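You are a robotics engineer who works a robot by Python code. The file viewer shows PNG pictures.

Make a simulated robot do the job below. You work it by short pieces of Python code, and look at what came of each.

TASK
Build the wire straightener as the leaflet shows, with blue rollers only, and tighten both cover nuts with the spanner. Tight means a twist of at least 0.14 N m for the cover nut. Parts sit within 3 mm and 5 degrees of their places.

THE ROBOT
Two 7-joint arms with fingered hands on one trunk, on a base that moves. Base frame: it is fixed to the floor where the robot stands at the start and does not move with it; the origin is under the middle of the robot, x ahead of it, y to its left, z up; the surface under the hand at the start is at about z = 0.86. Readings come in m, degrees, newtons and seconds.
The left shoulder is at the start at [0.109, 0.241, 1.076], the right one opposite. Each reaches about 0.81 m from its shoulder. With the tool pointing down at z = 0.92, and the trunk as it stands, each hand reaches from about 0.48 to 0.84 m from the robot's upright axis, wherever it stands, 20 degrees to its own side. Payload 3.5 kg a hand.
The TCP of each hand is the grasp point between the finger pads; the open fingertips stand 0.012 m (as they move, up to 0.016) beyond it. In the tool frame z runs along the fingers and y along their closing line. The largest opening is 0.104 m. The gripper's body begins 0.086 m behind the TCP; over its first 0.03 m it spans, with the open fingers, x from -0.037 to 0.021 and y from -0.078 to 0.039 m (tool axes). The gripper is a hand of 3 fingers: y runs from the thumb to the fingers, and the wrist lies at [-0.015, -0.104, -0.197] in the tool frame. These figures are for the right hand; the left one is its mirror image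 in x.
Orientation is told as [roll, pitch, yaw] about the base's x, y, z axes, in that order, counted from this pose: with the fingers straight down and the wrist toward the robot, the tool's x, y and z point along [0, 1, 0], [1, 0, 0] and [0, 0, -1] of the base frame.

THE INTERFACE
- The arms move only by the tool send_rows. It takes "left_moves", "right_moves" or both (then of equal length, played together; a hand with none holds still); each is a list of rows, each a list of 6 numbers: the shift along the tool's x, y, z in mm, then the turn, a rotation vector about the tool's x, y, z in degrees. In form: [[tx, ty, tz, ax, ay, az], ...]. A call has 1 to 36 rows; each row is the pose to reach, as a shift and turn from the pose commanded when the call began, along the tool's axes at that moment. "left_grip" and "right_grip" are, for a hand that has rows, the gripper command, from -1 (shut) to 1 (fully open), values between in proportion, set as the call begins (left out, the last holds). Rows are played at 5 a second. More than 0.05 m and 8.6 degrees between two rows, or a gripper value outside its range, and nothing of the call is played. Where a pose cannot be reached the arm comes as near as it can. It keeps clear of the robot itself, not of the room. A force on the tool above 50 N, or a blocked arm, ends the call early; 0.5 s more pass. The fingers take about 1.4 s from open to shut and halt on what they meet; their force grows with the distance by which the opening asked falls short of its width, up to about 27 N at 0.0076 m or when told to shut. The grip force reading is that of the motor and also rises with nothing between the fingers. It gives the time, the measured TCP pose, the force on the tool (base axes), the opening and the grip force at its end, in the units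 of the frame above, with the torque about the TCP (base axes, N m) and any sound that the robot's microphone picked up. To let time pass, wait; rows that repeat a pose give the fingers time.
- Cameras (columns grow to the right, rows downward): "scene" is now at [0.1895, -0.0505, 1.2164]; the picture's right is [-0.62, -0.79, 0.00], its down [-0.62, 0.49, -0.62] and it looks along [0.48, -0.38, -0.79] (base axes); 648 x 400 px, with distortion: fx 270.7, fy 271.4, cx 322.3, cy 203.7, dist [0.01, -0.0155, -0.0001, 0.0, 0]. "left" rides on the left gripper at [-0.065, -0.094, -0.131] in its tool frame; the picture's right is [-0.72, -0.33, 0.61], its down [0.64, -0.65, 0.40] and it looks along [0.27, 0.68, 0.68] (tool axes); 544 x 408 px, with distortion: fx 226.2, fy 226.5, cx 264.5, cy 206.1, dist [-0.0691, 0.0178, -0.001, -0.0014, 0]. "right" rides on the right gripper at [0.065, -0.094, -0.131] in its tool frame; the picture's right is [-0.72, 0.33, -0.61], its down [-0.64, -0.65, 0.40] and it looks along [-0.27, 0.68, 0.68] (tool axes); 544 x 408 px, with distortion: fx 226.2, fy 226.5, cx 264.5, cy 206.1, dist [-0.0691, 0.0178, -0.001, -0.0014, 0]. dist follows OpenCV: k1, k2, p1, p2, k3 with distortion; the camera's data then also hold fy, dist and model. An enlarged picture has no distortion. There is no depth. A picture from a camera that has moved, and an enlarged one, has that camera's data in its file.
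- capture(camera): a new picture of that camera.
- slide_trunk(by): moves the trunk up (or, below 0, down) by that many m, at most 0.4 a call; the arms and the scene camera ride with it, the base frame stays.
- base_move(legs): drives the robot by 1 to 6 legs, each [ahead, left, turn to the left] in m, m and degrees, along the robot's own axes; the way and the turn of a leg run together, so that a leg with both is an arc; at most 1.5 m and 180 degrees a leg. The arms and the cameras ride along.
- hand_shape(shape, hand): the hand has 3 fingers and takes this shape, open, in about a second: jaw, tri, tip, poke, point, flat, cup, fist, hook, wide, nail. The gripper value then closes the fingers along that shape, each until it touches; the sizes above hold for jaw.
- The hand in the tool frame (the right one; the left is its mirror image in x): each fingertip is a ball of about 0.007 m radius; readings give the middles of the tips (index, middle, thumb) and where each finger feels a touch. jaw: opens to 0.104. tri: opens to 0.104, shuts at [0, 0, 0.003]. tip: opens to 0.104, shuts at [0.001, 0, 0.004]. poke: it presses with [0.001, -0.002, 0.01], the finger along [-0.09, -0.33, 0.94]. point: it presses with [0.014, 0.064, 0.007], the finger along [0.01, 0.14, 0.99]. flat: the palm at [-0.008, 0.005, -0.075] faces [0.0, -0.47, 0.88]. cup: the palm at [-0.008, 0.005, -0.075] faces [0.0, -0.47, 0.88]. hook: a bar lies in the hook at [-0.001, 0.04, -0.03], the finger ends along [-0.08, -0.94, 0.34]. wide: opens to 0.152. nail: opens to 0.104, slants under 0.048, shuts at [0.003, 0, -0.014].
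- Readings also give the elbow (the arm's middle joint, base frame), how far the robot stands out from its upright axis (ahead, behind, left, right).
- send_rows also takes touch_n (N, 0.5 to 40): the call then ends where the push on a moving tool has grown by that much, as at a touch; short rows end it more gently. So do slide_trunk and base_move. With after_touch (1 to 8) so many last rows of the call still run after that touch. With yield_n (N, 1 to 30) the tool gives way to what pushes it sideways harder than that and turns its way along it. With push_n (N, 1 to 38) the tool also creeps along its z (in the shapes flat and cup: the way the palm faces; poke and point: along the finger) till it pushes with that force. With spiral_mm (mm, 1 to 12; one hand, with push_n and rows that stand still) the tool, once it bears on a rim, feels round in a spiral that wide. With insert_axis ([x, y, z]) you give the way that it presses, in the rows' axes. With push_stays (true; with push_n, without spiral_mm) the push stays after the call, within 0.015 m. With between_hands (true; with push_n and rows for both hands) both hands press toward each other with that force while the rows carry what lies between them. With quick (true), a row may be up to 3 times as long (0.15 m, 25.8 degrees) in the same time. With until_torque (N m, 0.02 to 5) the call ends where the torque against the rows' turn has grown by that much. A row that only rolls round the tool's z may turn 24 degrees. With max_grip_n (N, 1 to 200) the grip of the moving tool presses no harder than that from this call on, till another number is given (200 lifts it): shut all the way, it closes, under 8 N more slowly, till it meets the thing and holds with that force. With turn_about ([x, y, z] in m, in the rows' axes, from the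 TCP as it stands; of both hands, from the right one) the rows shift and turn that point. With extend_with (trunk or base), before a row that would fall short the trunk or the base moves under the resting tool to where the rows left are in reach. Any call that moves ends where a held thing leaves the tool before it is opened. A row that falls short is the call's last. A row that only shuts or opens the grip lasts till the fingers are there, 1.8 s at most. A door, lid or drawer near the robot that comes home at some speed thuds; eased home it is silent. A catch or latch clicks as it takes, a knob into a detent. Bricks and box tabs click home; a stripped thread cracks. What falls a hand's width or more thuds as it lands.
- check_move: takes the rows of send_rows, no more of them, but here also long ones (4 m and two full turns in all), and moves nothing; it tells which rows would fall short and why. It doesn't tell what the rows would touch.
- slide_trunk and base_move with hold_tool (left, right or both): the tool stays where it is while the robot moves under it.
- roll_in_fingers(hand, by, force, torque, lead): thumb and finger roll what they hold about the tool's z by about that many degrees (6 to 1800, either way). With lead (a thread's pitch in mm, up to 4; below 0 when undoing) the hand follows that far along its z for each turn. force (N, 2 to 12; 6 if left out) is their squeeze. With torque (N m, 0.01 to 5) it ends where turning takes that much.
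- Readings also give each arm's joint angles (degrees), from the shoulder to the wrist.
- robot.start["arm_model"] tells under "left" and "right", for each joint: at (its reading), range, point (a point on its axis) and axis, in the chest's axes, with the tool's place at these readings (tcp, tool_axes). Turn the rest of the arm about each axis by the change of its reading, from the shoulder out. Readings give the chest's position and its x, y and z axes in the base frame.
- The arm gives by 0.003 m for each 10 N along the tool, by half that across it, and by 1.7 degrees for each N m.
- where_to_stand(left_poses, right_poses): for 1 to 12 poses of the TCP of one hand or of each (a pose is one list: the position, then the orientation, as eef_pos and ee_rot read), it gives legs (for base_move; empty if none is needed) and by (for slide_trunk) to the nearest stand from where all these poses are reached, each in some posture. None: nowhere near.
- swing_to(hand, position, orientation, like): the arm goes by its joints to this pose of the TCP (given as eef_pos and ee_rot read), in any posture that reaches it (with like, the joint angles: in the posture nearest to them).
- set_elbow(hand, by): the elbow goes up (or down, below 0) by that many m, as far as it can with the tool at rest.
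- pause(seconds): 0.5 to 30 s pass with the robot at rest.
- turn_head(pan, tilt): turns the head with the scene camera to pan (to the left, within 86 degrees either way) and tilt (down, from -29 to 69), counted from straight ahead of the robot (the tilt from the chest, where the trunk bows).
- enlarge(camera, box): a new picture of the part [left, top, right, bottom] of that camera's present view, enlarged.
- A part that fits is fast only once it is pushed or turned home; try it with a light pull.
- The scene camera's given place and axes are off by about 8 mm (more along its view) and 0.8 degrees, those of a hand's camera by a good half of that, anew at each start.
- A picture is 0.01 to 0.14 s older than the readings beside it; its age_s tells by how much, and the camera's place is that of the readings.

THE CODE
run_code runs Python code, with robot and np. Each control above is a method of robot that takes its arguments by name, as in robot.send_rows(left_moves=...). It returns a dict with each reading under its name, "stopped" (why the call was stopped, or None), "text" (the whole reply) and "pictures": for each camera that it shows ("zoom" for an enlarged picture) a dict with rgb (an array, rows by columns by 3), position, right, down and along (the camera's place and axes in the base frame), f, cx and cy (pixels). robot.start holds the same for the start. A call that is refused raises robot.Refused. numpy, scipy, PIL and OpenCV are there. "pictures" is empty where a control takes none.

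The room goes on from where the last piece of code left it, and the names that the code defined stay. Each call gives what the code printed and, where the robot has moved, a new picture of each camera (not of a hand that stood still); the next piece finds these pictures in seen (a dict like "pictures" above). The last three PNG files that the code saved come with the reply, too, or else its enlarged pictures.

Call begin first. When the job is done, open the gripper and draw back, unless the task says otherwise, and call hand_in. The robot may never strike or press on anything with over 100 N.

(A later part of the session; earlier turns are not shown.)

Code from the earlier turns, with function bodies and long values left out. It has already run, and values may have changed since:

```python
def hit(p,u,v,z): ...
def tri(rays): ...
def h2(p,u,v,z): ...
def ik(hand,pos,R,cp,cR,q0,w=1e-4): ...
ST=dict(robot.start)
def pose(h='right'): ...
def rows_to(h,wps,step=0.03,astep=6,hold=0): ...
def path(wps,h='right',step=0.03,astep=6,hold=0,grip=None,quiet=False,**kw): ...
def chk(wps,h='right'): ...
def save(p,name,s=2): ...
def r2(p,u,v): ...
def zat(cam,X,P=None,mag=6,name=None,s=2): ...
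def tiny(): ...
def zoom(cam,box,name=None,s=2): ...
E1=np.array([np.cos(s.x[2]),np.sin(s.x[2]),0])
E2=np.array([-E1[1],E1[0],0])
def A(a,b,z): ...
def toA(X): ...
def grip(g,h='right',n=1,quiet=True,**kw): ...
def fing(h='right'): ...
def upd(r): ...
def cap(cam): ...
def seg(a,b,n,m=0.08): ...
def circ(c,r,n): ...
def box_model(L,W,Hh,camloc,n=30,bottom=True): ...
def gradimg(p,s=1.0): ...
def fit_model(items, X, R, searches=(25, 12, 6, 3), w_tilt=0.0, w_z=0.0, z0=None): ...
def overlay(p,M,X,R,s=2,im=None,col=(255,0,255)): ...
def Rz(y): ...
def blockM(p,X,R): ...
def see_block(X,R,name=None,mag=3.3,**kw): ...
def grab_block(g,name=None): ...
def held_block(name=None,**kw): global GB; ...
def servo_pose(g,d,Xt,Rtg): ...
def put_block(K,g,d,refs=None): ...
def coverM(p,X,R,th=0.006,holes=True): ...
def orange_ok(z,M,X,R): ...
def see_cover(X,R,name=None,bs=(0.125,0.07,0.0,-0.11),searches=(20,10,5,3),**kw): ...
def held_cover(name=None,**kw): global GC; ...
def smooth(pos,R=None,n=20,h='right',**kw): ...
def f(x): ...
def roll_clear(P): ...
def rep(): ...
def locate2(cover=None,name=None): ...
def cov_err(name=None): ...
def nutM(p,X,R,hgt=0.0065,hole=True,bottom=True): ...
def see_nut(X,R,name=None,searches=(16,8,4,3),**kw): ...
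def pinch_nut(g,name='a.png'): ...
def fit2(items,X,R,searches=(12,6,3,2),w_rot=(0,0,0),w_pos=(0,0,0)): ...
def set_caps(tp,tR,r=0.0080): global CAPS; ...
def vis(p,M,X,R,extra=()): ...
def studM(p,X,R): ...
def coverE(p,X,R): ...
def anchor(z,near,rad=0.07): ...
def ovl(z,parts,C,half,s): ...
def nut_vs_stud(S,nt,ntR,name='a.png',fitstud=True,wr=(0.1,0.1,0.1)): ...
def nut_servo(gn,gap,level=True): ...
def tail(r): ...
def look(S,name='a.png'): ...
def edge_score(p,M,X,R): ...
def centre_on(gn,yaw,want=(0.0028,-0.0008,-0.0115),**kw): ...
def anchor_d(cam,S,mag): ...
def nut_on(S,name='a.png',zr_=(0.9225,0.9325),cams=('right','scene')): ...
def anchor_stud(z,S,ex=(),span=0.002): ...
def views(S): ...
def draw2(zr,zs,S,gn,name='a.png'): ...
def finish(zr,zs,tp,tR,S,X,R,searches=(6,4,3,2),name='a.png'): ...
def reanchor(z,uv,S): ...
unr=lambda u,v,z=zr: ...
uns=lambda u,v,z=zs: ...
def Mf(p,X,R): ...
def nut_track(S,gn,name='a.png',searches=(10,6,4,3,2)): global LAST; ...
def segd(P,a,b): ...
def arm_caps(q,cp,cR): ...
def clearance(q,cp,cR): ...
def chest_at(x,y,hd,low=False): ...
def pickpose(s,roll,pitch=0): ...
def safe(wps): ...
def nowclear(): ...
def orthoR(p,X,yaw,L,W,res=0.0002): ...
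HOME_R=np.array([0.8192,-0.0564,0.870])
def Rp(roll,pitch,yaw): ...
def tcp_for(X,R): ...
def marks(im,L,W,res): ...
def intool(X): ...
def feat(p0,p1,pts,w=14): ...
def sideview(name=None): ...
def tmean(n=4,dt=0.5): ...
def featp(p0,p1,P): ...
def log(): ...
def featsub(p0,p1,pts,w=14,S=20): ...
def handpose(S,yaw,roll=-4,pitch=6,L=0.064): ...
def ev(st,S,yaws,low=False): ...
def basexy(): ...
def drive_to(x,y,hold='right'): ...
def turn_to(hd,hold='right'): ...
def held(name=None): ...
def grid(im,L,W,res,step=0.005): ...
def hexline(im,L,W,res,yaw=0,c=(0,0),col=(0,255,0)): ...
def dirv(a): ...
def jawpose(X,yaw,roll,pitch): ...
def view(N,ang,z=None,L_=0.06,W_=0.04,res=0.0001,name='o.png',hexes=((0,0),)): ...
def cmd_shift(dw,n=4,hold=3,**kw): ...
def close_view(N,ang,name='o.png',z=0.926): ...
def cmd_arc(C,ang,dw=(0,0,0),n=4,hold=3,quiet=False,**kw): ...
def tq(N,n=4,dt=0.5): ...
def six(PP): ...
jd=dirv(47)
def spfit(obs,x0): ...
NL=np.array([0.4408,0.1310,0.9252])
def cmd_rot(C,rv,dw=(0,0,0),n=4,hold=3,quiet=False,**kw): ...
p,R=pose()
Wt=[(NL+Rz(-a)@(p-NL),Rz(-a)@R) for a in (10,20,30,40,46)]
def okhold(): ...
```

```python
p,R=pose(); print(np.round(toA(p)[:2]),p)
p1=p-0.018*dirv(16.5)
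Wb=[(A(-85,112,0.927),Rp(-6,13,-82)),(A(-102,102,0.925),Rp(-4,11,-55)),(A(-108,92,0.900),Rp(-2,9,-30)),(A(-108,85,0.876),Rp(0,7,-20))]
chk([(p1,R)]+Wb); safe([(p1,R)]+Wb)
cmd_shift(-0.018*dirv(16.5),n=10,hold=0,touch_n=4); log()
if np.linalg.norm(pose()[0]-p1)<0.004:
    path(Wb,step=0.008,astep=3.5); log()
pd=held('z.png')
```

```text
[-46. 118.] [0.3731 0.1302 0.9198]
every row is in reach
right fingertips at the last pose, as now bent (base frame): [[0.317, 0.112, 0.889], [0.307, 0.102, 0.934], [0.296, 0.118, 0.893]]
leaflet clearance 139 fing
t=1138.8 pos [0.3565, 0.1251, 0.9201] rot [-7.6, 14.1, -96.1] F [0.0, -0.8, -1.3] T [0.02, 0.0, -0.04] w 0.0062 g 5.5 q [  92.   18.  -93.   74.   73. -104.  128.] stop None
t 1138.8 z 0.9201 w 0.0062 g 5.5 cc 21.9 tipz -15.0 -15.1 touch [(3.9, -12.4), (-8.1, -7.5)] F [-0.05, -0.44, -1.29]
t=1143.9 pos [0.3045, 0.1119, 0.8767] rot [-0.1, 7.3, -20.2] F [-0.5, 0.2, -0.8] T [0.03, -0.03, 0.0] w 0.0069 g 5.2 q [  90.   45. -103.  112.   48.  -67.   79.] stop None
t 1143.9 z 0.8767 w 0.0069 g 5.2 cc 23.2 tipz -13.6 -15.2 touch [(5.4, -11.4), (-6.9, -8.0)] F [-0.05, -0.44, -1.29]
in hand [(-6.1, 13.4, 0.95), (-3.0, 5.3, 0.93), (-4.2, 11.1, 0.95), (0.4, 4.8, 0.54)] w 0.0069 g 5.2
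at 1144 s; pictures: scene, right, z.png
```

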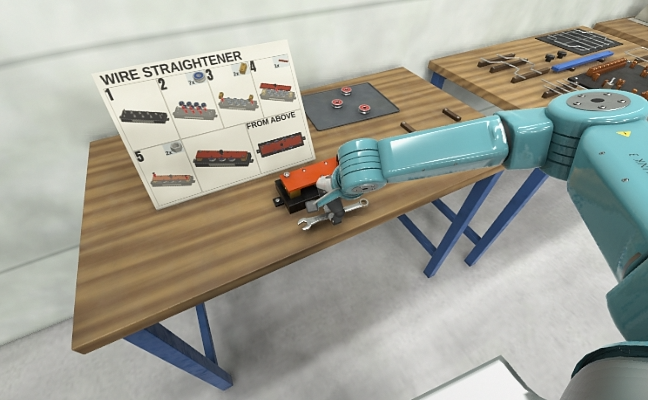

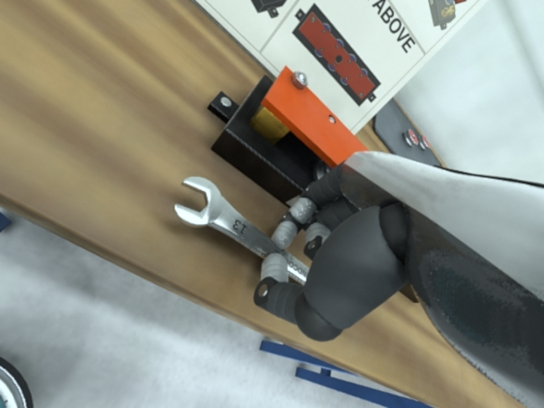

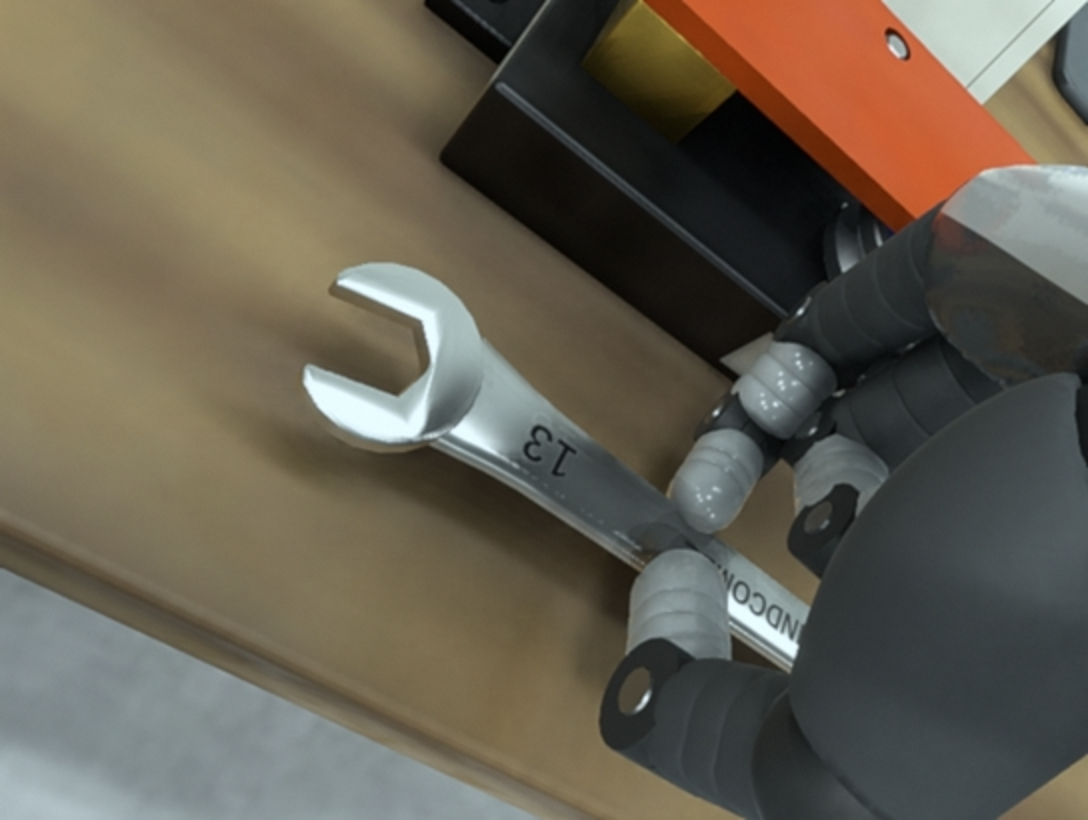

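```python
REF=pd; PT=[(156,186),(212,160),(200,197),(275,226)]
Rl=Rp(0,5,-18)
W=[(A(-110,-10,0.873),Rl)]
chk(W); path(W,step=0.006,astep=1); log(); held()
if okhold():
    drive_to(-0.14,0.22); held()
    turn_to(0); held()
if okhold():
    drive_to(-0.19,0.08); log(); held()
upd(robot.turn_head(pan=-20,tilt=45)); tiny()
```

```text
every row is in reach
right fingertips at the last pose, as now bent (base frame): [[0.293, 0.019, 0.885], [0.282, 0.011, 0.931], [0.271, 0.025, 0.889]]
t=1147.6 pos [0.2803, 0.0195, 0.8724] rot [0.2, 5.1, -18.0] F [1.0, 0.3, -0.5] T [-0.04, 0.03, -0.03] w 0.0064 g 5.1 q [  93.   60. -107.  111.   49.  -54.   66.] stop None
t 1147.6 z 0.8724 w 0.0064 g 5.1 cc 22.6 tipz -13.1 -14.8 touch [(5.1, -11.6), (-7.2, -7.8)] F [-0.05, -0.44, -1.29]
in hand [(-2.2, 0.3, 0.99), (-2.0, 0.2, 0.99), (-1.9, 0.5, 0.99), (-1.7, 0.7, 0.91)] w 0.0064 g 5.1
[ -0.1383   0.2157 -20.2   ] None
t=1153.0 pos [0.2804, 0.0192, 0.8723] rot [0.2, 5.0, -18.0] F [-0.5, 0.8, -0.5] T [0.02, -0.02, 0.03] w 0.0064 g 5.8 q [  87.   23. -102.  110.   42.  -80.   94.] stop None
in hand [(-2.0, -0.0, 0.99), (-1.8, -0.1, 0.99), (-1.5, 0.1, 0.99), (-1.6, 0.6, 0.89)] w 0.0064 g 5.8
[-0.1417  0.2128 -0.    ] None
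t=1156.3 pos [0.281, 0.0197, 0.8725] rot [0.3, 5.1, -17.9] F [0.3, -0.7, -0.2] T [0.0, 0.0, -0.02] w 0.0064 g 5.3 q [  85.   50. -104.  130.   37.  -86.  106.] stop None
in hand [(-1.9, -0.2, 0.99), (-1.6, -0.3, 0.98), (-1.4, 0.0, 0.99), (-1.5, 0.7, 0.87)] w 0.0064 g 5.3
[-0.1934  0.0848 -0.2   ] None
t=1159.8 pos [0.2824, 0.0196, 0.8714] rot [0.3, 5.1, -18.0] F [-0.2, -1.1, -0.8] T [0.03, 0.01, -0.03] w 0.0062 g 5.8 q [ 84.  22. -99. 108.  44. -91. 109.] stop None
t 1159.8 z 0.8714 w 0.0062 g 5.8 cc 21.9 tipz -13.5 -14.7 touch [(5.3, -12.6), (-8.2, -7.2)] F [-0.05, -0.44, -1.29]
in hand [(-3.2, -5.0, 0.97), (-1.4, -4.6, 0.92), (-3.0, -5.3, 0.91), (11.2, 8.2, 0.58)] w 0.0062 g 5.8
at 1161 s; pictures: scene, right, left, t.png
```

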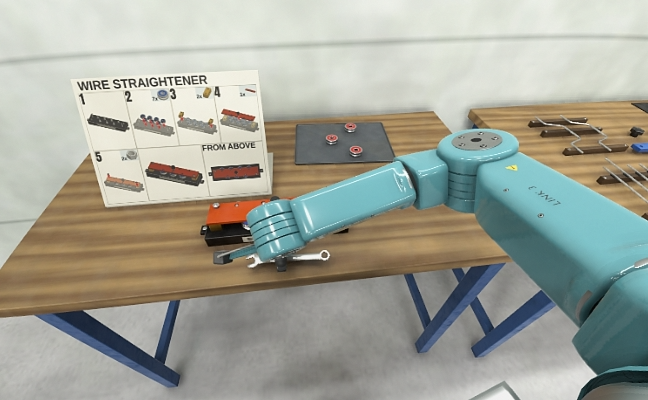

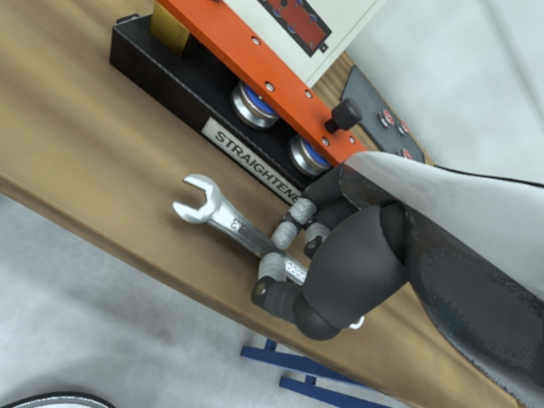

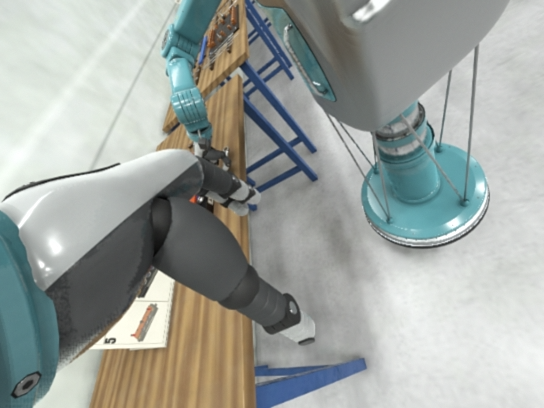

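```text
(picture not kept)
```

```python
Rl=Rp(0,5,-15)
W=[(A(-110,-150,0.873),Rl),(A(-105,-255,0.873),Rl)]
chk(W); path(W[:1],step=0.007,astep=1); log()
if okhold(): path(W[1:],step=0.007,astep=1); log()
pd=held(); pr=cap('right'); save(pr,'r.png',2)
```

```text
every row is in reach
right fingertips at the last pose, as now bent (base frame): [[0.239, -0.219, 0.887], [0.229, -0.229, 0.932], [0.218, -0.212, 0.89]]
t=1165.3 pos [0.2481, -0.1157, 0.8735] rot [0.0, 4.9, -15.0] F [0.1, 0.3, -0.1] T [0.01, -0.02, -0.01] w 0.0062 g 5.2 q [  86.   50. -103.  127.   38.  -82.  101.] stop None
t 1165.3 z 0.8735 w 0.0062 g 5.2 cc 21.9 tipz -12.6 -15.2 touch [(4.5, -11.5), (-8.5, -8.3)] F [-0.05, -0.44, -1.29]
t=1169.0 pos [0.2291, -0.2193, 0.8742] rot [0.0, 4.9, -15.0] F [-1.1, 0.6, -1.0] T [0.03, 0.01, 0.02] w 0.0062 g 5.3 q [  86.   71. -105.  131.   36.  -69.   89.] stop None
t 1169.0 z 0.8742 w 0.0062 g 5.3 cc 21.9 tipz -12.6 -15.2 touch [(5.8, -12.4), (-8.1, -8.6)] F [-0.05, -0.44, -1.29]
in hand [(-3.3, 1.0, 0.95), (-2.0, -0.9, 0.92), (-2.9, 0.7, 0.92), (-2.1, 1.0, 0.7)] w 0.0062 g 5.3
at 1169 s; pictures: scene, right, r.png
```

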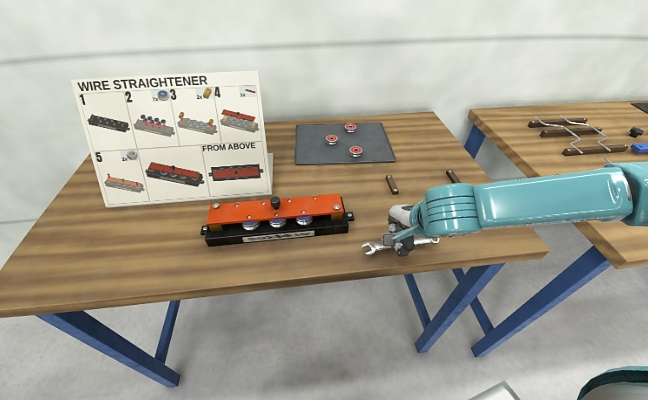

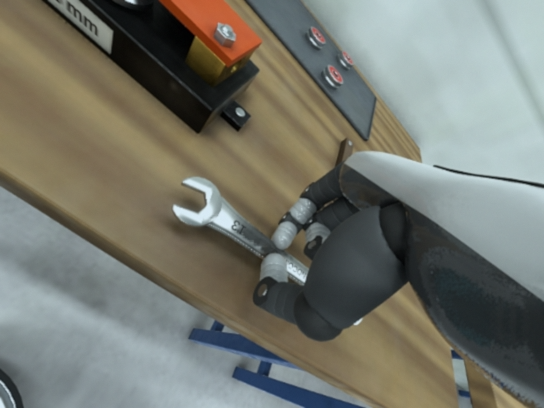

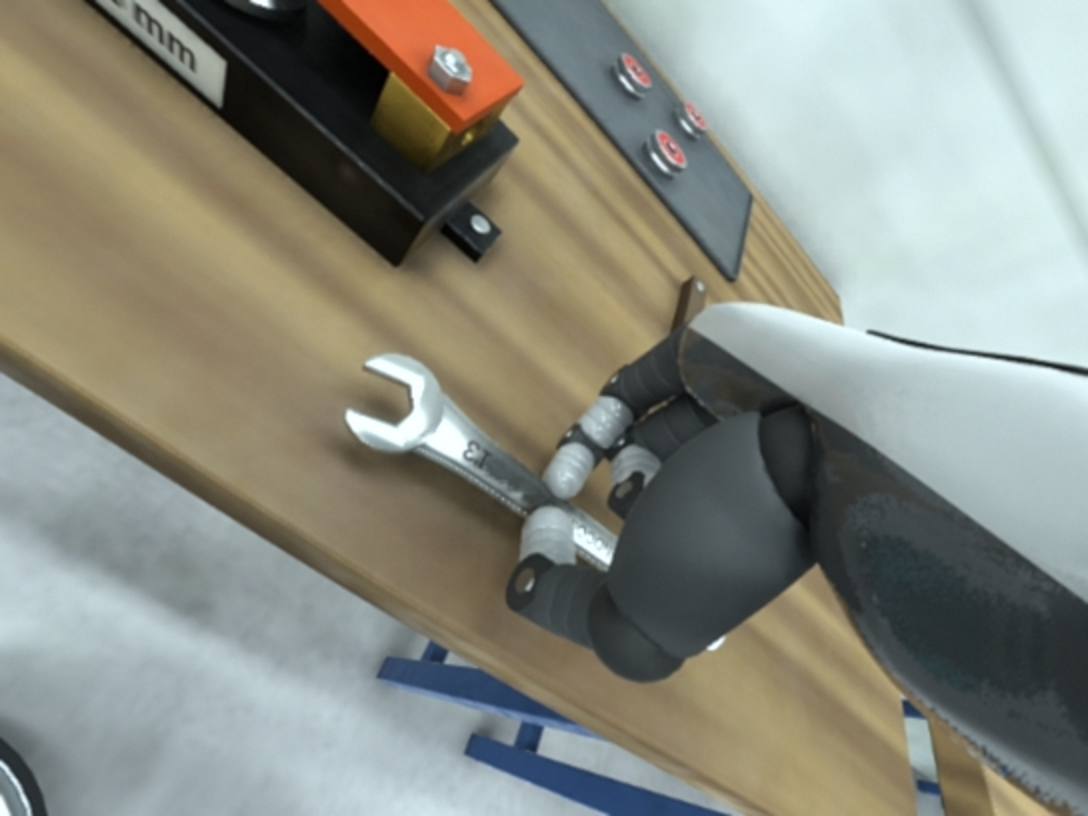

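```python
pS=cap('scene')
for n,uv,z in [('strip1 near',(395,191),0.872),('strip1 far',(389,176),0.872),('strip2 near',(457,183),0.872),('strip2 far',(449,171),0.872),('lug',(353,215),0.869),('tray FL',(296,164),0.866),('tray FR',(396,161),0.866),('tray BL',(297,125),0.866)]:
    print(n,np.round(toA(hit(pS,*uv,z))[:2]))
print('lug',[np.round(toA(h2(pr,*uv,0.869))[:2]) for uv in [(502,232),(479,255)]],'base corner',np.round(toA(h2(pr,396,266,0.8605))[:2]))
tiny()
```

```text
strip1 near [  68. -308.]
strip1 far [ 130. -310.]
strip2 near [  78. -486.]
strip2 far [ 130. -488.]
lug [   0. -181.]
tray FL [225. -53.]
tray FR [ 203. -355.]
tray BL [452. -69.]
lug [array([  10., -180.]), array([ -15., -179.])] base corner [ -45. -158.]
at 1169 s; pictures: t.png
```

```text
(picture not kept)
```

```python
W=[(A(-70,-268,0.878),Rp(0,6,-15)),(A(10,-268,0.886),Rp(0,8,-15)),(A(85,-240,0.888),Rp(0,8,-12)),(A(150,-170,0.886),Rp(0,8,-8)),(A(160,-160,0.873),Rp(0,5,-5))]
chk(W); safe(W)
path(W[:2],step=0.007,astep=1); log()
if okhold(): path(W[2:],step=0.007,astep=1); log()
pd=held('z.png')
q0=np.array(ST['right_joint angles'])
for st in [(-0.19,0.08,30),(-0.1,0.03,30),(-0.05,0.0,30),(0.0228,-0.042,30)]:
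  for low in (False,'mid'):
    cp,cR=chest_at(*st,low=low); out=[]
    for P_,R_ in [(A(160,-160,0.855),Rp(0,-2,-5)),(A(290,-120,0.895),Rp(0,4,-5)),(A(425,34,0.855),Rp(3,0,-6))]:
        q,e,mm=ik('right',P_,R_,cp,cR,q0); out.append(('X' if e>0.002 else round(mm),round(clearance(q,cp,cR)[0]*1e3)))
    print(st,low,out)
```

```text
every row is in reach
right fingertips at the last pose, as now bent (base frame): [[0.52, -0.186, 0.883], [0.512, -0.198, 0.929], [0.499, -0.185, 0.887]]
leaflet clearance 138 cam
t=1173.0 pos [0.34, -0.2592, 0.8851] rot [0.2, 8.2, -14.9] F [0.3, -0.9, -0.7] T [0.0, 0.0, -0.01] w 0.0062 g 5.6 q [  92.   62. -103.  102.   56.  -60.   67.] stop None
t 1173.0 z 0.8851 w 0.0062 g 5.6 cc 21.9 tipz -12.6 -14.8 touch [(5.2, -12.2), (-7.6, -8.7)] F [-0.05, -0.44, -1.29]
t=1179.6 pos [0.5094, -0.1887, 0.8718] rot [-0.3, 5.2, -5.1] F [1.0, 0.2, -0.2] T [-0.02, 0.0, 0.0] w 0.0062 g 5.3 q [ 87.  26. -96.  45.  72. -48.  34.] stop None
t 1179.6 z 0.8718 w 0.0062 g 5.3 cc 23.4 tipz -13.7 -14.8 touch [(4.7, -10.8), (-7.7, -7.8)] F [-0.05, -0.44, -1.29]
in hand [(-2.0, -0.2, 0.95), (0.0, -1.2, 0.96), (-2.1, 0.4, 0.96), (-1.0, 0.7, 0.77)] w 0.0062 g 5.3
(-0.19, 0.08, 30) False [(52, 139), (20, 59), ('X', -25)]
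(-0.19, 0.08, 30) mid [(43, 139), (43, 59), ('X', -15)]
(-0.1, 0.03, 30) False [(27, 139), (58, 59), ('X', 8)]
(-0.1, 0.03, 30) mid [(19, 139), (49, 59), ('X', 3)]
(-0.05, 0.0, 30) False [(16, 139), (49, 59), ('X', 8)]
(-0.05, 0.0, 30) mid [(7, 139), (42, 59), (32, 18)]
(0.0228, -0.042, 30) False [(2, 139), (30, 59), (52, 18)]
(0.0228, -0.042, 30) mid [('X', 113), (23, 59), (49, 18)]
at 1180 s; pictures: scene, right, z.png
```

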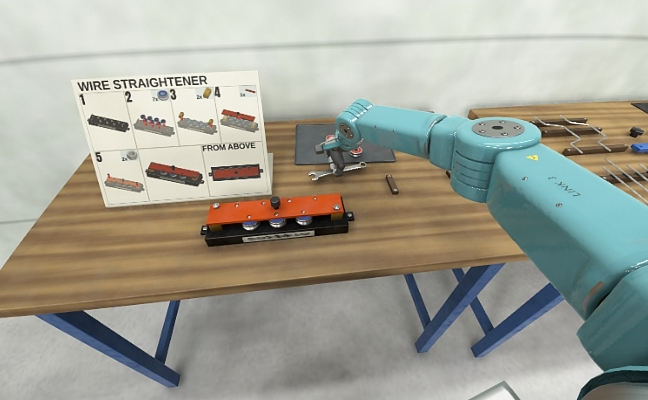

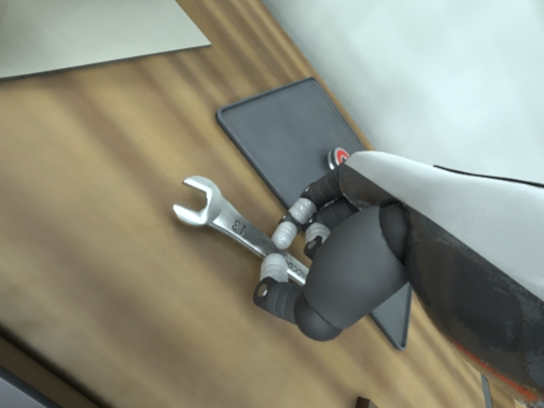

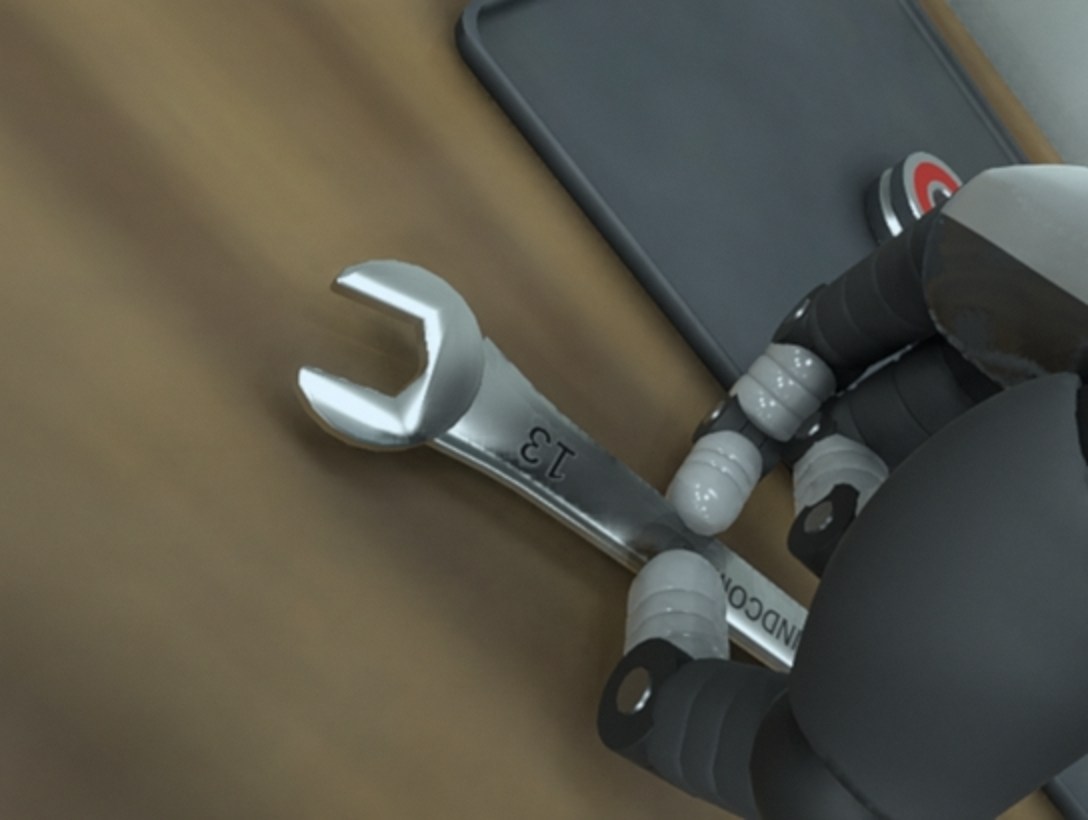

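```python
REF=pd
turn_to(30); held()
drive_to(-0.09,0.025); held()
r=upd(robot.slide_trunk(by=-0.055,hold_tool='right')); print(r['stopped'],r['chest position']); log(); held()
upd(robot.turn_head(pan=-25,tilt=35))
if okhold():
    W=[(A(175,-140,0.888),Rp(0,7,-5)),(A(230,-118,0.890),Rp(0,7,-5)),(A(290,-118,0.893),Rp(0,7,-5))]
    chk(W); safe(W); path(W,step=0.007,astep=1); log(); held()
tiny()
```

```text
[-0.1913  0.0828 29.9   ] None
t=1184.5 pos [0.5078, -0.1914, 0.8725] rot [-0.1, 5.2, -5.1] F [0.1, 0.0, -1.4] T [0.01, 0.0, -0.01] w 0.0062 g 5.1 q [  86.   84. -100.   87.   62.  -46.   54.] stop None
in hand [(0.2, -0.2, 1.0), (0.3, -0.3, 0.99), (0.2, 0.1, 1.0), (0.2, -0.0, 0.97)] w 0.0062 g 5.1
[-0.0851  0.0252 29.7   ] None
t=1187.6 pos [0.507, -0.1915, 0.8721] rot [-0.2, 5.2, -5.1] F [-0.9, 0.7, -1.0] T [-0.01, -0.01, 0.01] w 0.0062 g 5.4 q [  83.   91. -100.  117.   45.  -57.   79.] stop None
in hand [(-0.9, 1.0, 1.0), (-0.8, 0.8, 1.0), (-1.0, 0.8, 1.0), (-0.6, 0.3, 0.89)] w 0.0062 g 5.4
None [-0.0316, 0.0593, 1.1481]
t 1189.2 z 0.8734 w 0.0062 g 5.3 cc 23.4 tipz -13.7 -14.8 touch [(4.8, -10.4), (-8.3, -7.0)] F [-0.05, -0.44, -1.29]
in hand [(-1.3, 1.5, 0.99), (-1.2, 1.2, 1.0), (-1.2, 0.8, 0.99), (-0.8, 0.5, 0.9)] w 0.0062 g 5.3
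every row is in reach
right fingertips at the last pose, as now bent (base frame): [[0.657, -0.176, 0.904], [0.649, -0.187, 0.951], [0.634, -0.175, 0.909]]
leaflet clearance 55 cam
t=1193.0 pos [0.5603, -0.1671, 0.8904] rot [0.1, 6.9, -5.0] F [0.8, 0.1, -0.6] T [-0.01, 0.01, 0.01] w 0.0 g 2.9 q [ 88.  88. -86. 110.  59. -68.  65.] stop stopped in row 12 (right hand): the held thing left the tool; the commanded pose is now the measured one
t 1193.0 z 0.8904 w 0.0 g 2.9 cc 13.1 tipz -12.9 -15.3 touch None F [-0.05, -0.44, -1.29]
in hand [(8.1, -16.0, 0.74), (18.8, 5.2, 0.54), (-20.0, 20.0, 0.79), (14.1, -15.1, 0.38)] w 0.0 g 2.9
at 1193 s; pictures: scene, right, left, t.png
```

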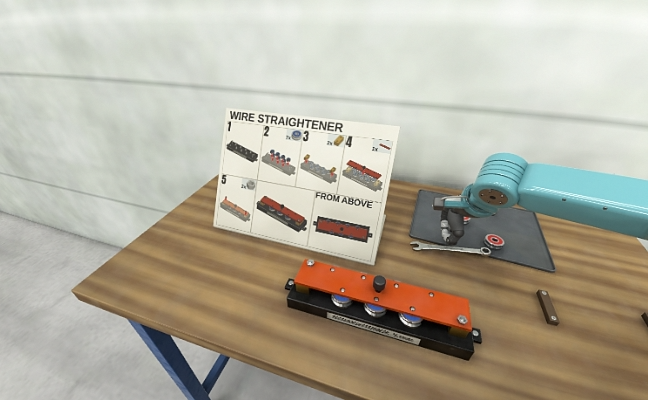

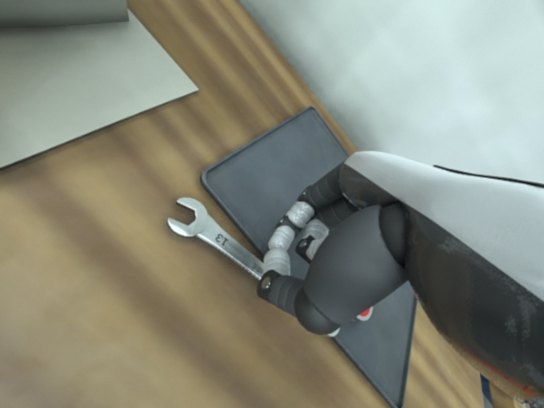

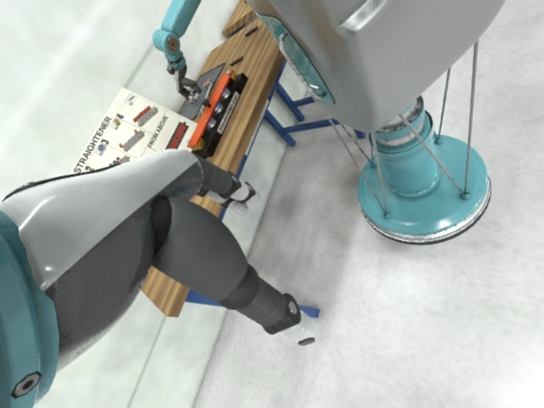

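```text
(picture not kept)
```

```python
print([l for l in ST['text'].split('\n') if 'sound' in l.lower() or 'thud' in l.lower()])
grip(-0.6,n=2)
p0,R=pose()
path([(p0+[0,0,0.03]-0.085*E2+0.0*E1,Rp(0,0,-8))],step=0.015)
ps=zoom('scene',[400,205,520,280],'s.png')
pr=zoom('right',[0,70,320,310],'z.png')
```

```text
[]
t=1196.0 pos [0.5395, -0.251, 0.9201] rot [0.2, 0.3, -7.8] F [0.1, 0.0, -1.1] T [0.01, 0.03, -0.02] w 0.0203 g 0.1 q [ 88. 104. -85. 118.  57. -61.  62.] stop None
at 1196 s; pictures: scene, right, s.png, z.png
```

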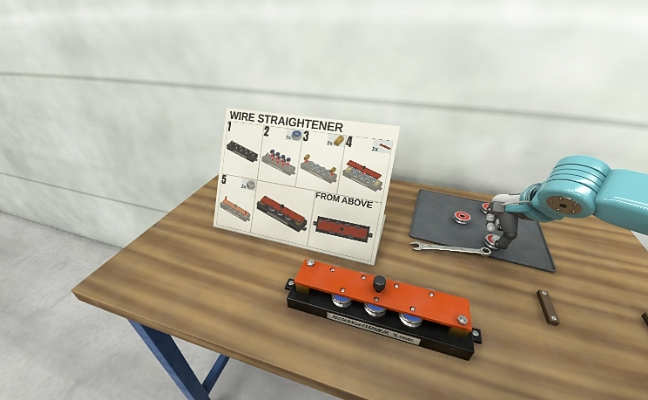

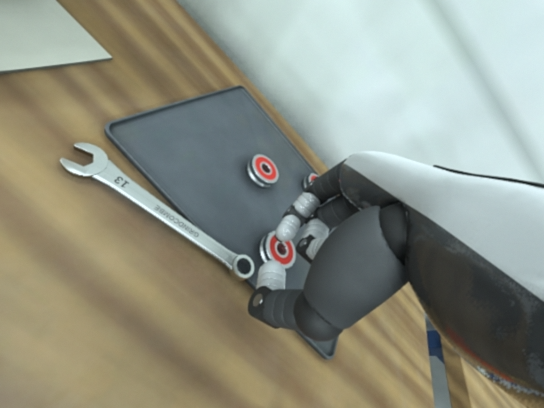

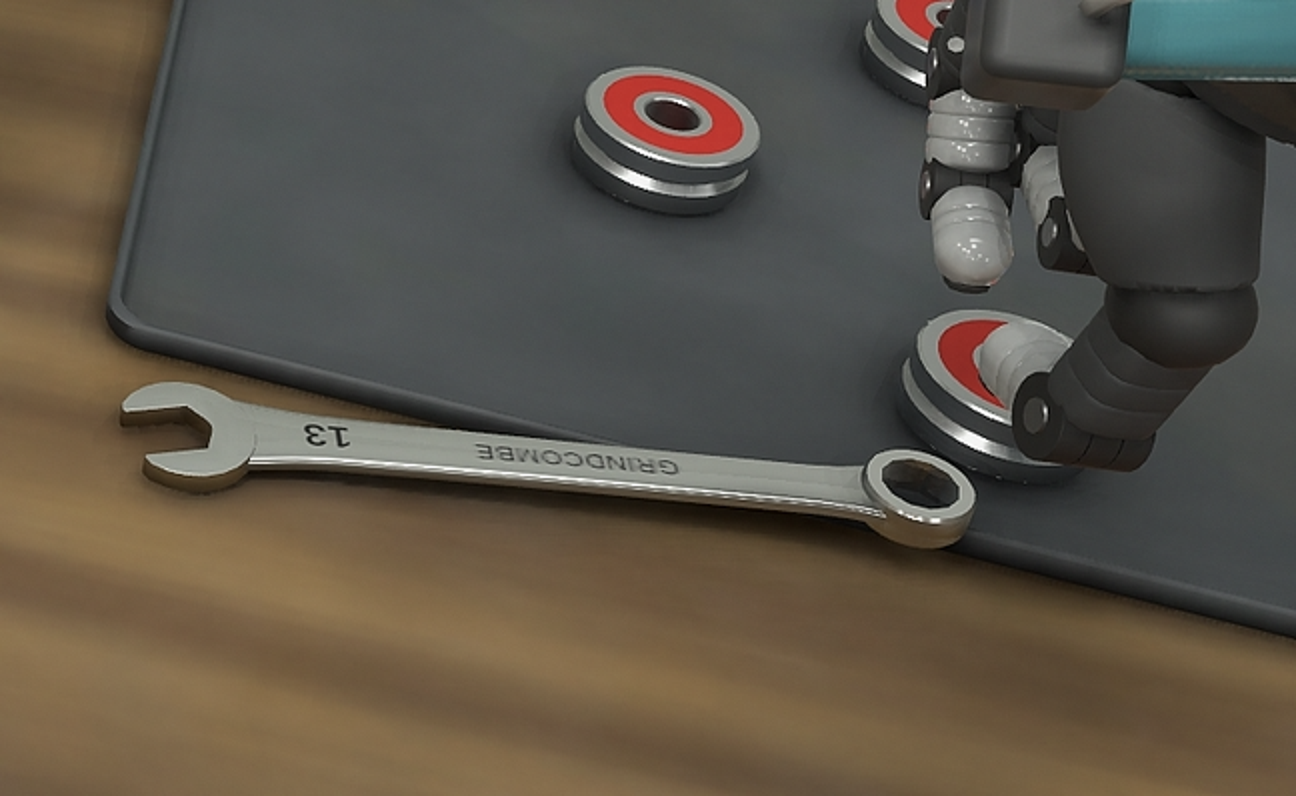

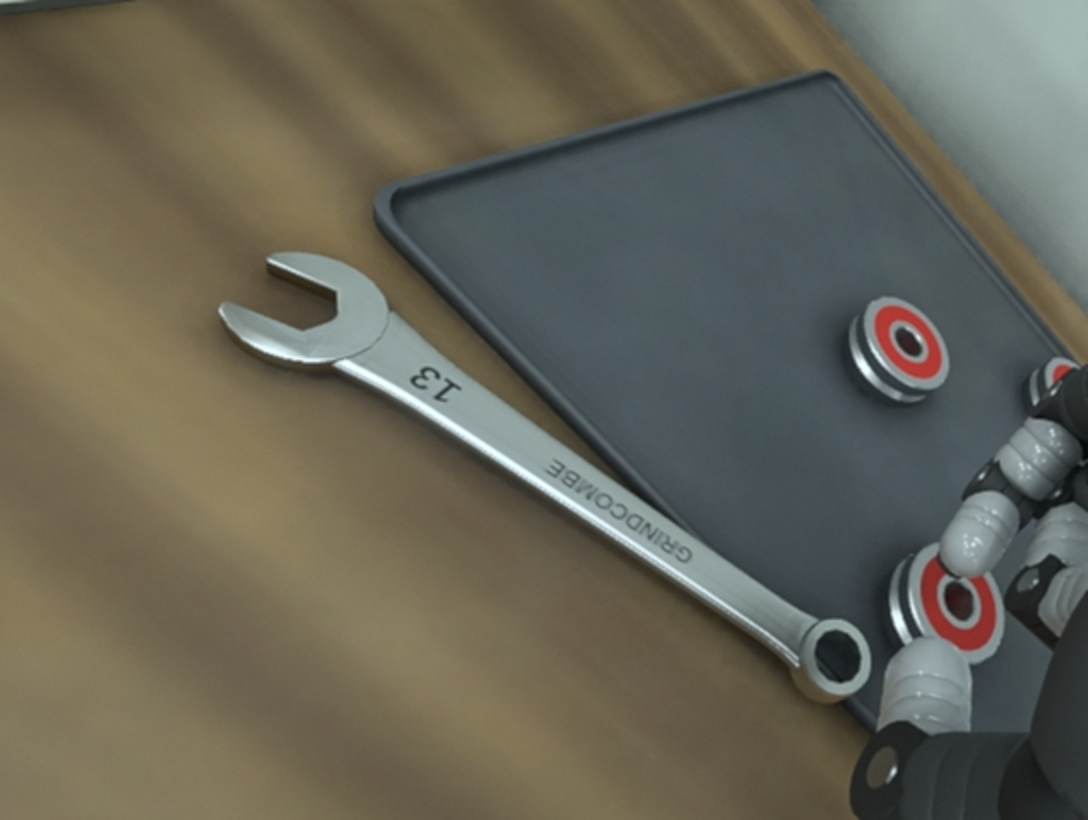

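```python
pts={'ring':((919,483),(839,656)),'jawL':((209,448),(304,330)),'jawR':((186,404),(336,291)),'3':((314,435),(422,378)),'G':((668,467),(681,552)),'red1':((674,115),(908,341))}
TP={}
for k,(a,b) in pts.items():
    X,e=tri([r2(ps,*a),r2(pr,*b)]); TP[k]=X; print(k,np.round(X,4),np.round(toA(X)[:2],1),np.round(e[0]*1e3,1))
print('red near',np.round(toA(h2(pr,958,601,TP['red1'][2]))[:2],1))
d=TP['3']-TP['ring']; SY=np.degrees(np.arctan2(d[1],d[0])); print('heading',SY, 'home',np.round(toA(np.array(HOME_R))[:2],1))
q0=np.array(ST['right_joint angles'])
for st in [(-0.085,0.025,30),(-0.06,0.01,30),(-0.04,0.0,30),(-0.02,-0.02,30),(-0.04,-0.04,30)]:
    cp,cR=chest_at(*st,low='mid'); out=[]
    for P_,R_ in [(A(213,-218,0.863),Rp(-4,0,5)),(A(213,-158,0.885),Rp(-8,0,0)),(A(431,-158,0.885),Rp(-8,0,0)),(A(431,40,0.856),Rp(2,0,0)),(A(431,25,0.856),Rp(2,0,0))]:
        q,e,mm=ik('right',P_,R_,cp,cR,q0); out.append(('X' if e>0.002 else round(mm),round(clearance(q,cp,cR)[0]*1e3),round(q[3])))
    print(st,out)
tiny()
```

```text
ring [ 0.5464 -0.2543  0.8787] [ 211.2 -215.6] 0.3
jawL [ 0.5579 -0.1103  0.8669] [189.1 -72.9] 0.1
jawR [ 0.5709 -0.108   0.867 ] [201.3 -67.7] 0.3
3 [ 0.5616 -0.1337  0.8687] [198.1 -94.8] 0.2
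G [ 0.5523 -0.2051  0.874 ] [ 205.6 -166.4] 0.3
red1 [ 0.6675 -0.2419  0.8826] [ 326.2 -175.6] 0.0
red near [ 251.7 -239.5]
heading 82.82510785665188 home [430.9  40. ]
(-0.085, 0.025, 30) [(30, 180, 114), (27, 112, 117), (35, 115, 37), ('X', 7, 11), ('X', 21, 11)]
(-0.06, 0.01, 30) [(23, 180, 121), (21, 112, 123), (53, 115, 55), ('X', 17, 11), (10, 29, 12)]
(-0.04, 0.0, 30) [(18, 180, 126), (16, 112, 128), (56, 115, 65), (33, 21, 35), (38, 29, 40)]
(-0.02, -0.02, 30) [(12, 180, 132), (11, 112, 133), (52, 115, 74), (45, 21, 47), (49, 29, 51)]
(-0.04, -0.04, 30) [(15, 180, 129), (16, 112, 128), (53, 115, 67), (24, 21, 26), (32, 29, 34)]
at 1196 s; pictures: t.png
```

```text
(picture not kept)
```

```python
b=basexy(); d=Rz(b[2])[:2,:2].T@(np.array([-0.04,0.0])-b[:2])
r=upd(robot.base_move(legs=[[float(d[0]),float(d[1]),0]])); print(basexy(),r['stopped'])
grip(-0.42,n=3,max_grip_n=5)
YG=6.0; Rg=Rp(-4,-1,YG)
RG=TP['ring'].copy()
Pg=np.array([RG[0],RG[1],0.8692])-Rg@[0.0022,-0.001,-0.0062]; print(Pg)
W=[(Pg+[0,0,0.045],Rg),(Pg+[0,0,0.022],Rg)]
chk(W); safe(W); path(W,step=0.012,touch_n=4,hold=1); fing()
pr=zoom('right',[200,180,360,300],'z.png'); ps=zat('scene',RG,mag=7,name='s.png')
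im=marks(orthoR(pr,RG,YG+90,0.08,0.06,res=0.0001),0.08,0.06,0.0001); save(im,'o.png',1)
print(np.round(intool(RG)*1e3,1))
```

```text
[-0.042  -0.0015 30.1   ] None
[ 0.5478 -0.2568  0.8632]
every row is in reach
right fingertips at the last pose, as now bent (base frame): [[0.568, -0.251, 0.898], [0.543, -0.262, 0.932], [0.524, -0.257, 0.899]]
leaflet clearance 174 cam
t=1201.4 pos [0.548, -0.257, 0.8845] rot [-4.0, -1.1, 5.9] F [-0.8, 0.3, -0.1] T [-0.01, 0.03, -0.03] w 0.0299 g 0.1 q [ 83. 108. -90. 126.  48. -52.  60.] stop None
tips [[0.0019, 0.0213, -0.0135], [-0.0093, -0.0042, -0.047], [0.0007, -0.023, -0.0149]] touch None
[ 3.3 -1.4  5.5]
at 1201 s; pictures: scene, right, left, z.png, s.png, o.png
```

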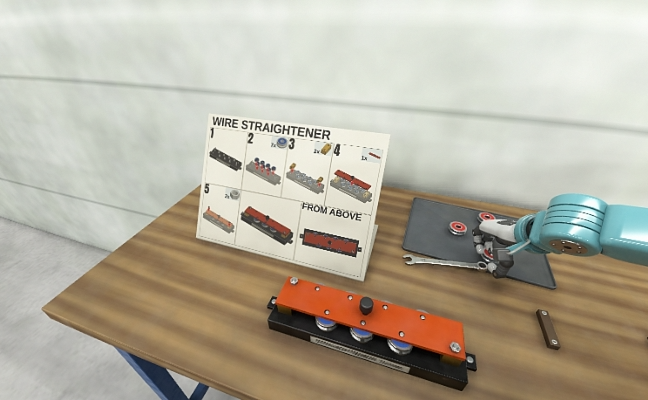

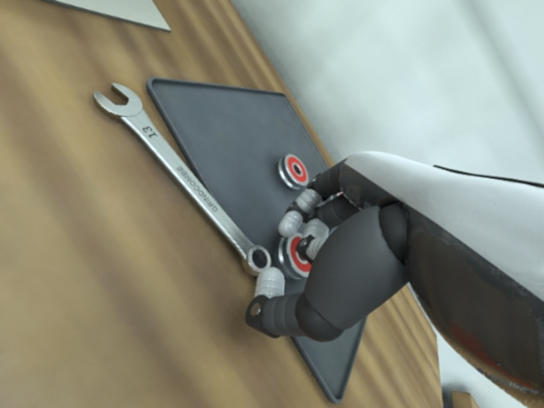

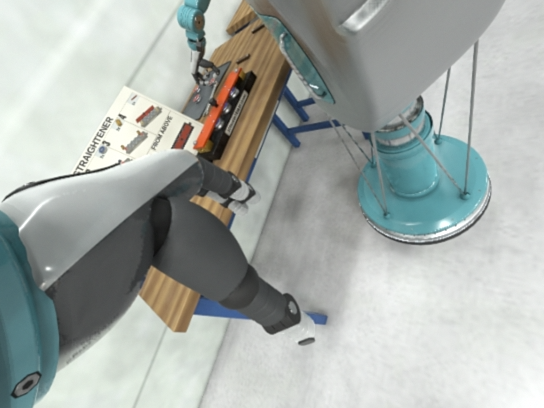

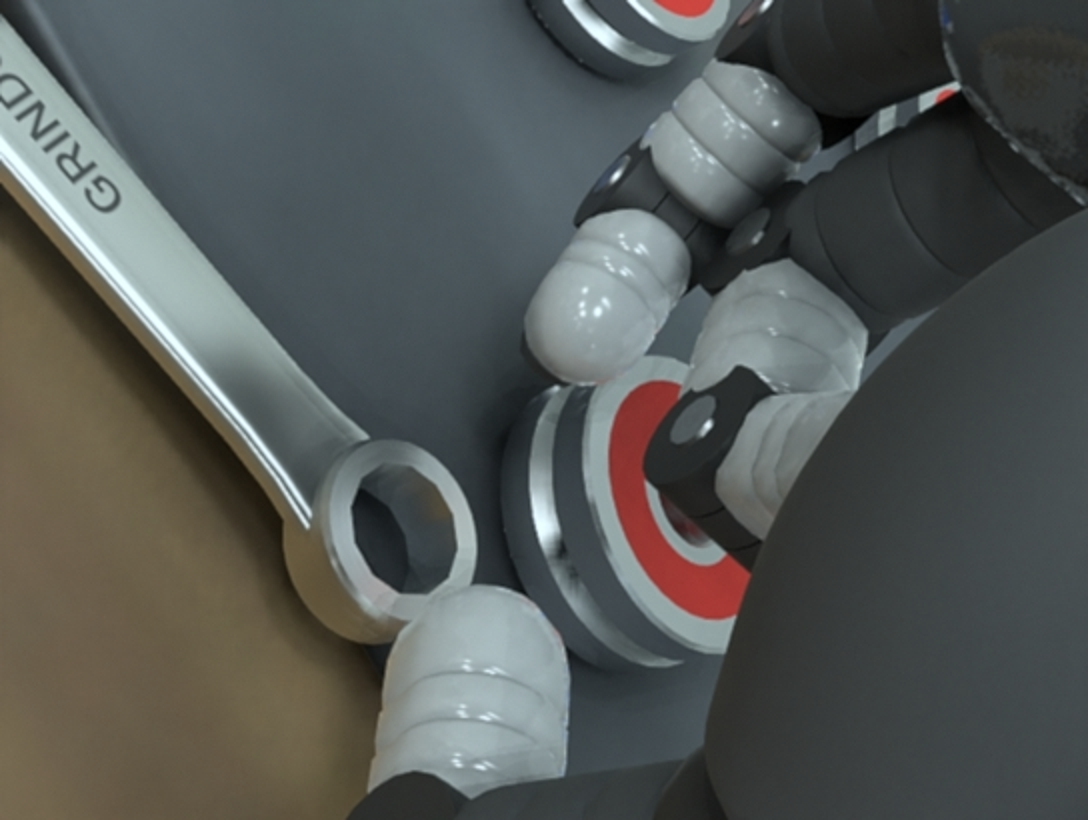

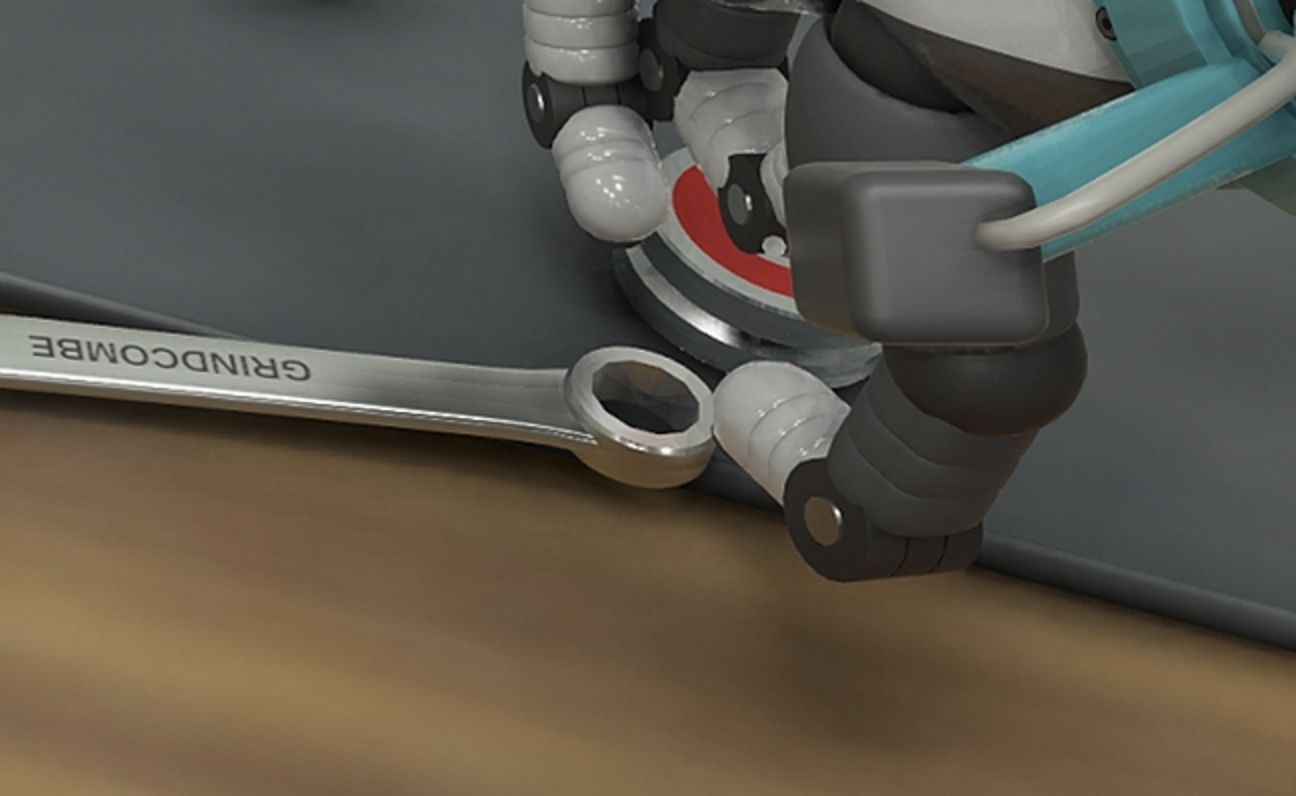

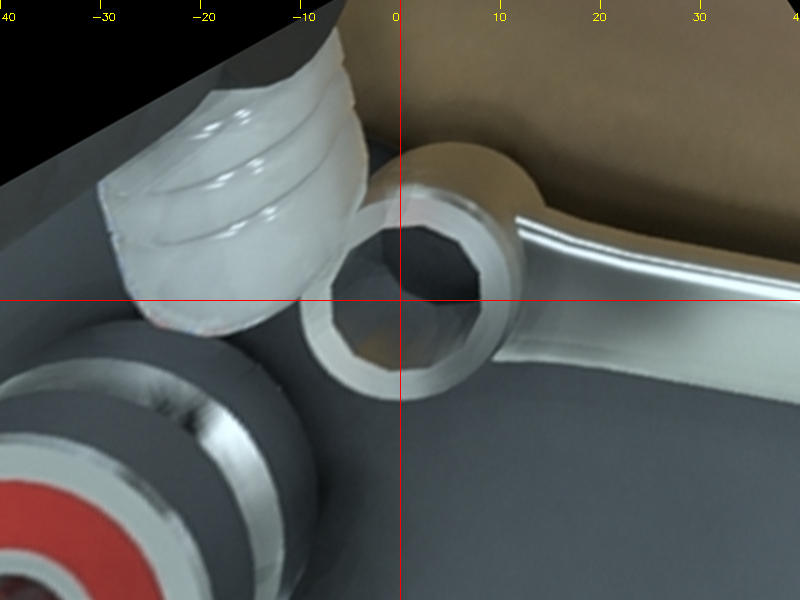

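```python
Pg2=Pg+0.0006*dirv(YG+90); Pg2[2]=0.8628
path([(Pg2,Rg)],step=0.004,touch_n=3,hold=2)
grip(-1,n=9,max_grip_n=4.5); log()
upd(robot.pause(seconds=0.6)); log()
box2=[0,30,380,315]
pa=zoom('right',box2,None)
p0,_=pose()
path([(p0+[0,0,0.006],Rg)],step=0.0015); log()
pb=zoom('right',box2,None)
save(np.hstack([pa['rgb'],pb['rgb']]),'z.png',1.25)
```

```text
t=1203.2 pos [0.5469, -0.2553, 0.8646] rot [-4.1, -1.1, 5.9] F [-0.6, 0.4, 0.2] T [0.01, 0.03, 0.02] w 0.0299 g 0.1 q [ 82. 106. -94. 125.  43. -50.  64.] stop None
t 1205.8 z 0.8649 w 0.0139 g 4.2 cc 31.1 tipz -13.5 -15.2 touch [(8.8, -11.6), (-11.0, -9.9)] F [-0.1, -0.02, 0.66]
t 1206.4 z 0.8649 w 0.0139 g 4.3 cc 31.1 tipz -13.5 -15.2 touch [(9.4, -11.3), (-11.0, -9.9)] F [0.38, -0.54, 0.9]
t=1207.7 pos [0.5482, -0.2561, 0.8683] rot [-4.1, -0.7, 6.0] F [0.6, 0.8, 0.2] T [0.02, -0.01, 0.0] w 0.0139 g 4.8 q [ 82. 106. -92. 125.  45. -50.  62.] stop None
t 1207.7 z 0.8683 w 0.0139 g 4.8 cc 31.1 tipz -13.5 -15.2 touch [(9.1, -10.5), (-11.1, -11.2)] F [0.38, -0.54, 0.9]
at 1208 s; pictures: scene, right, z.png
```

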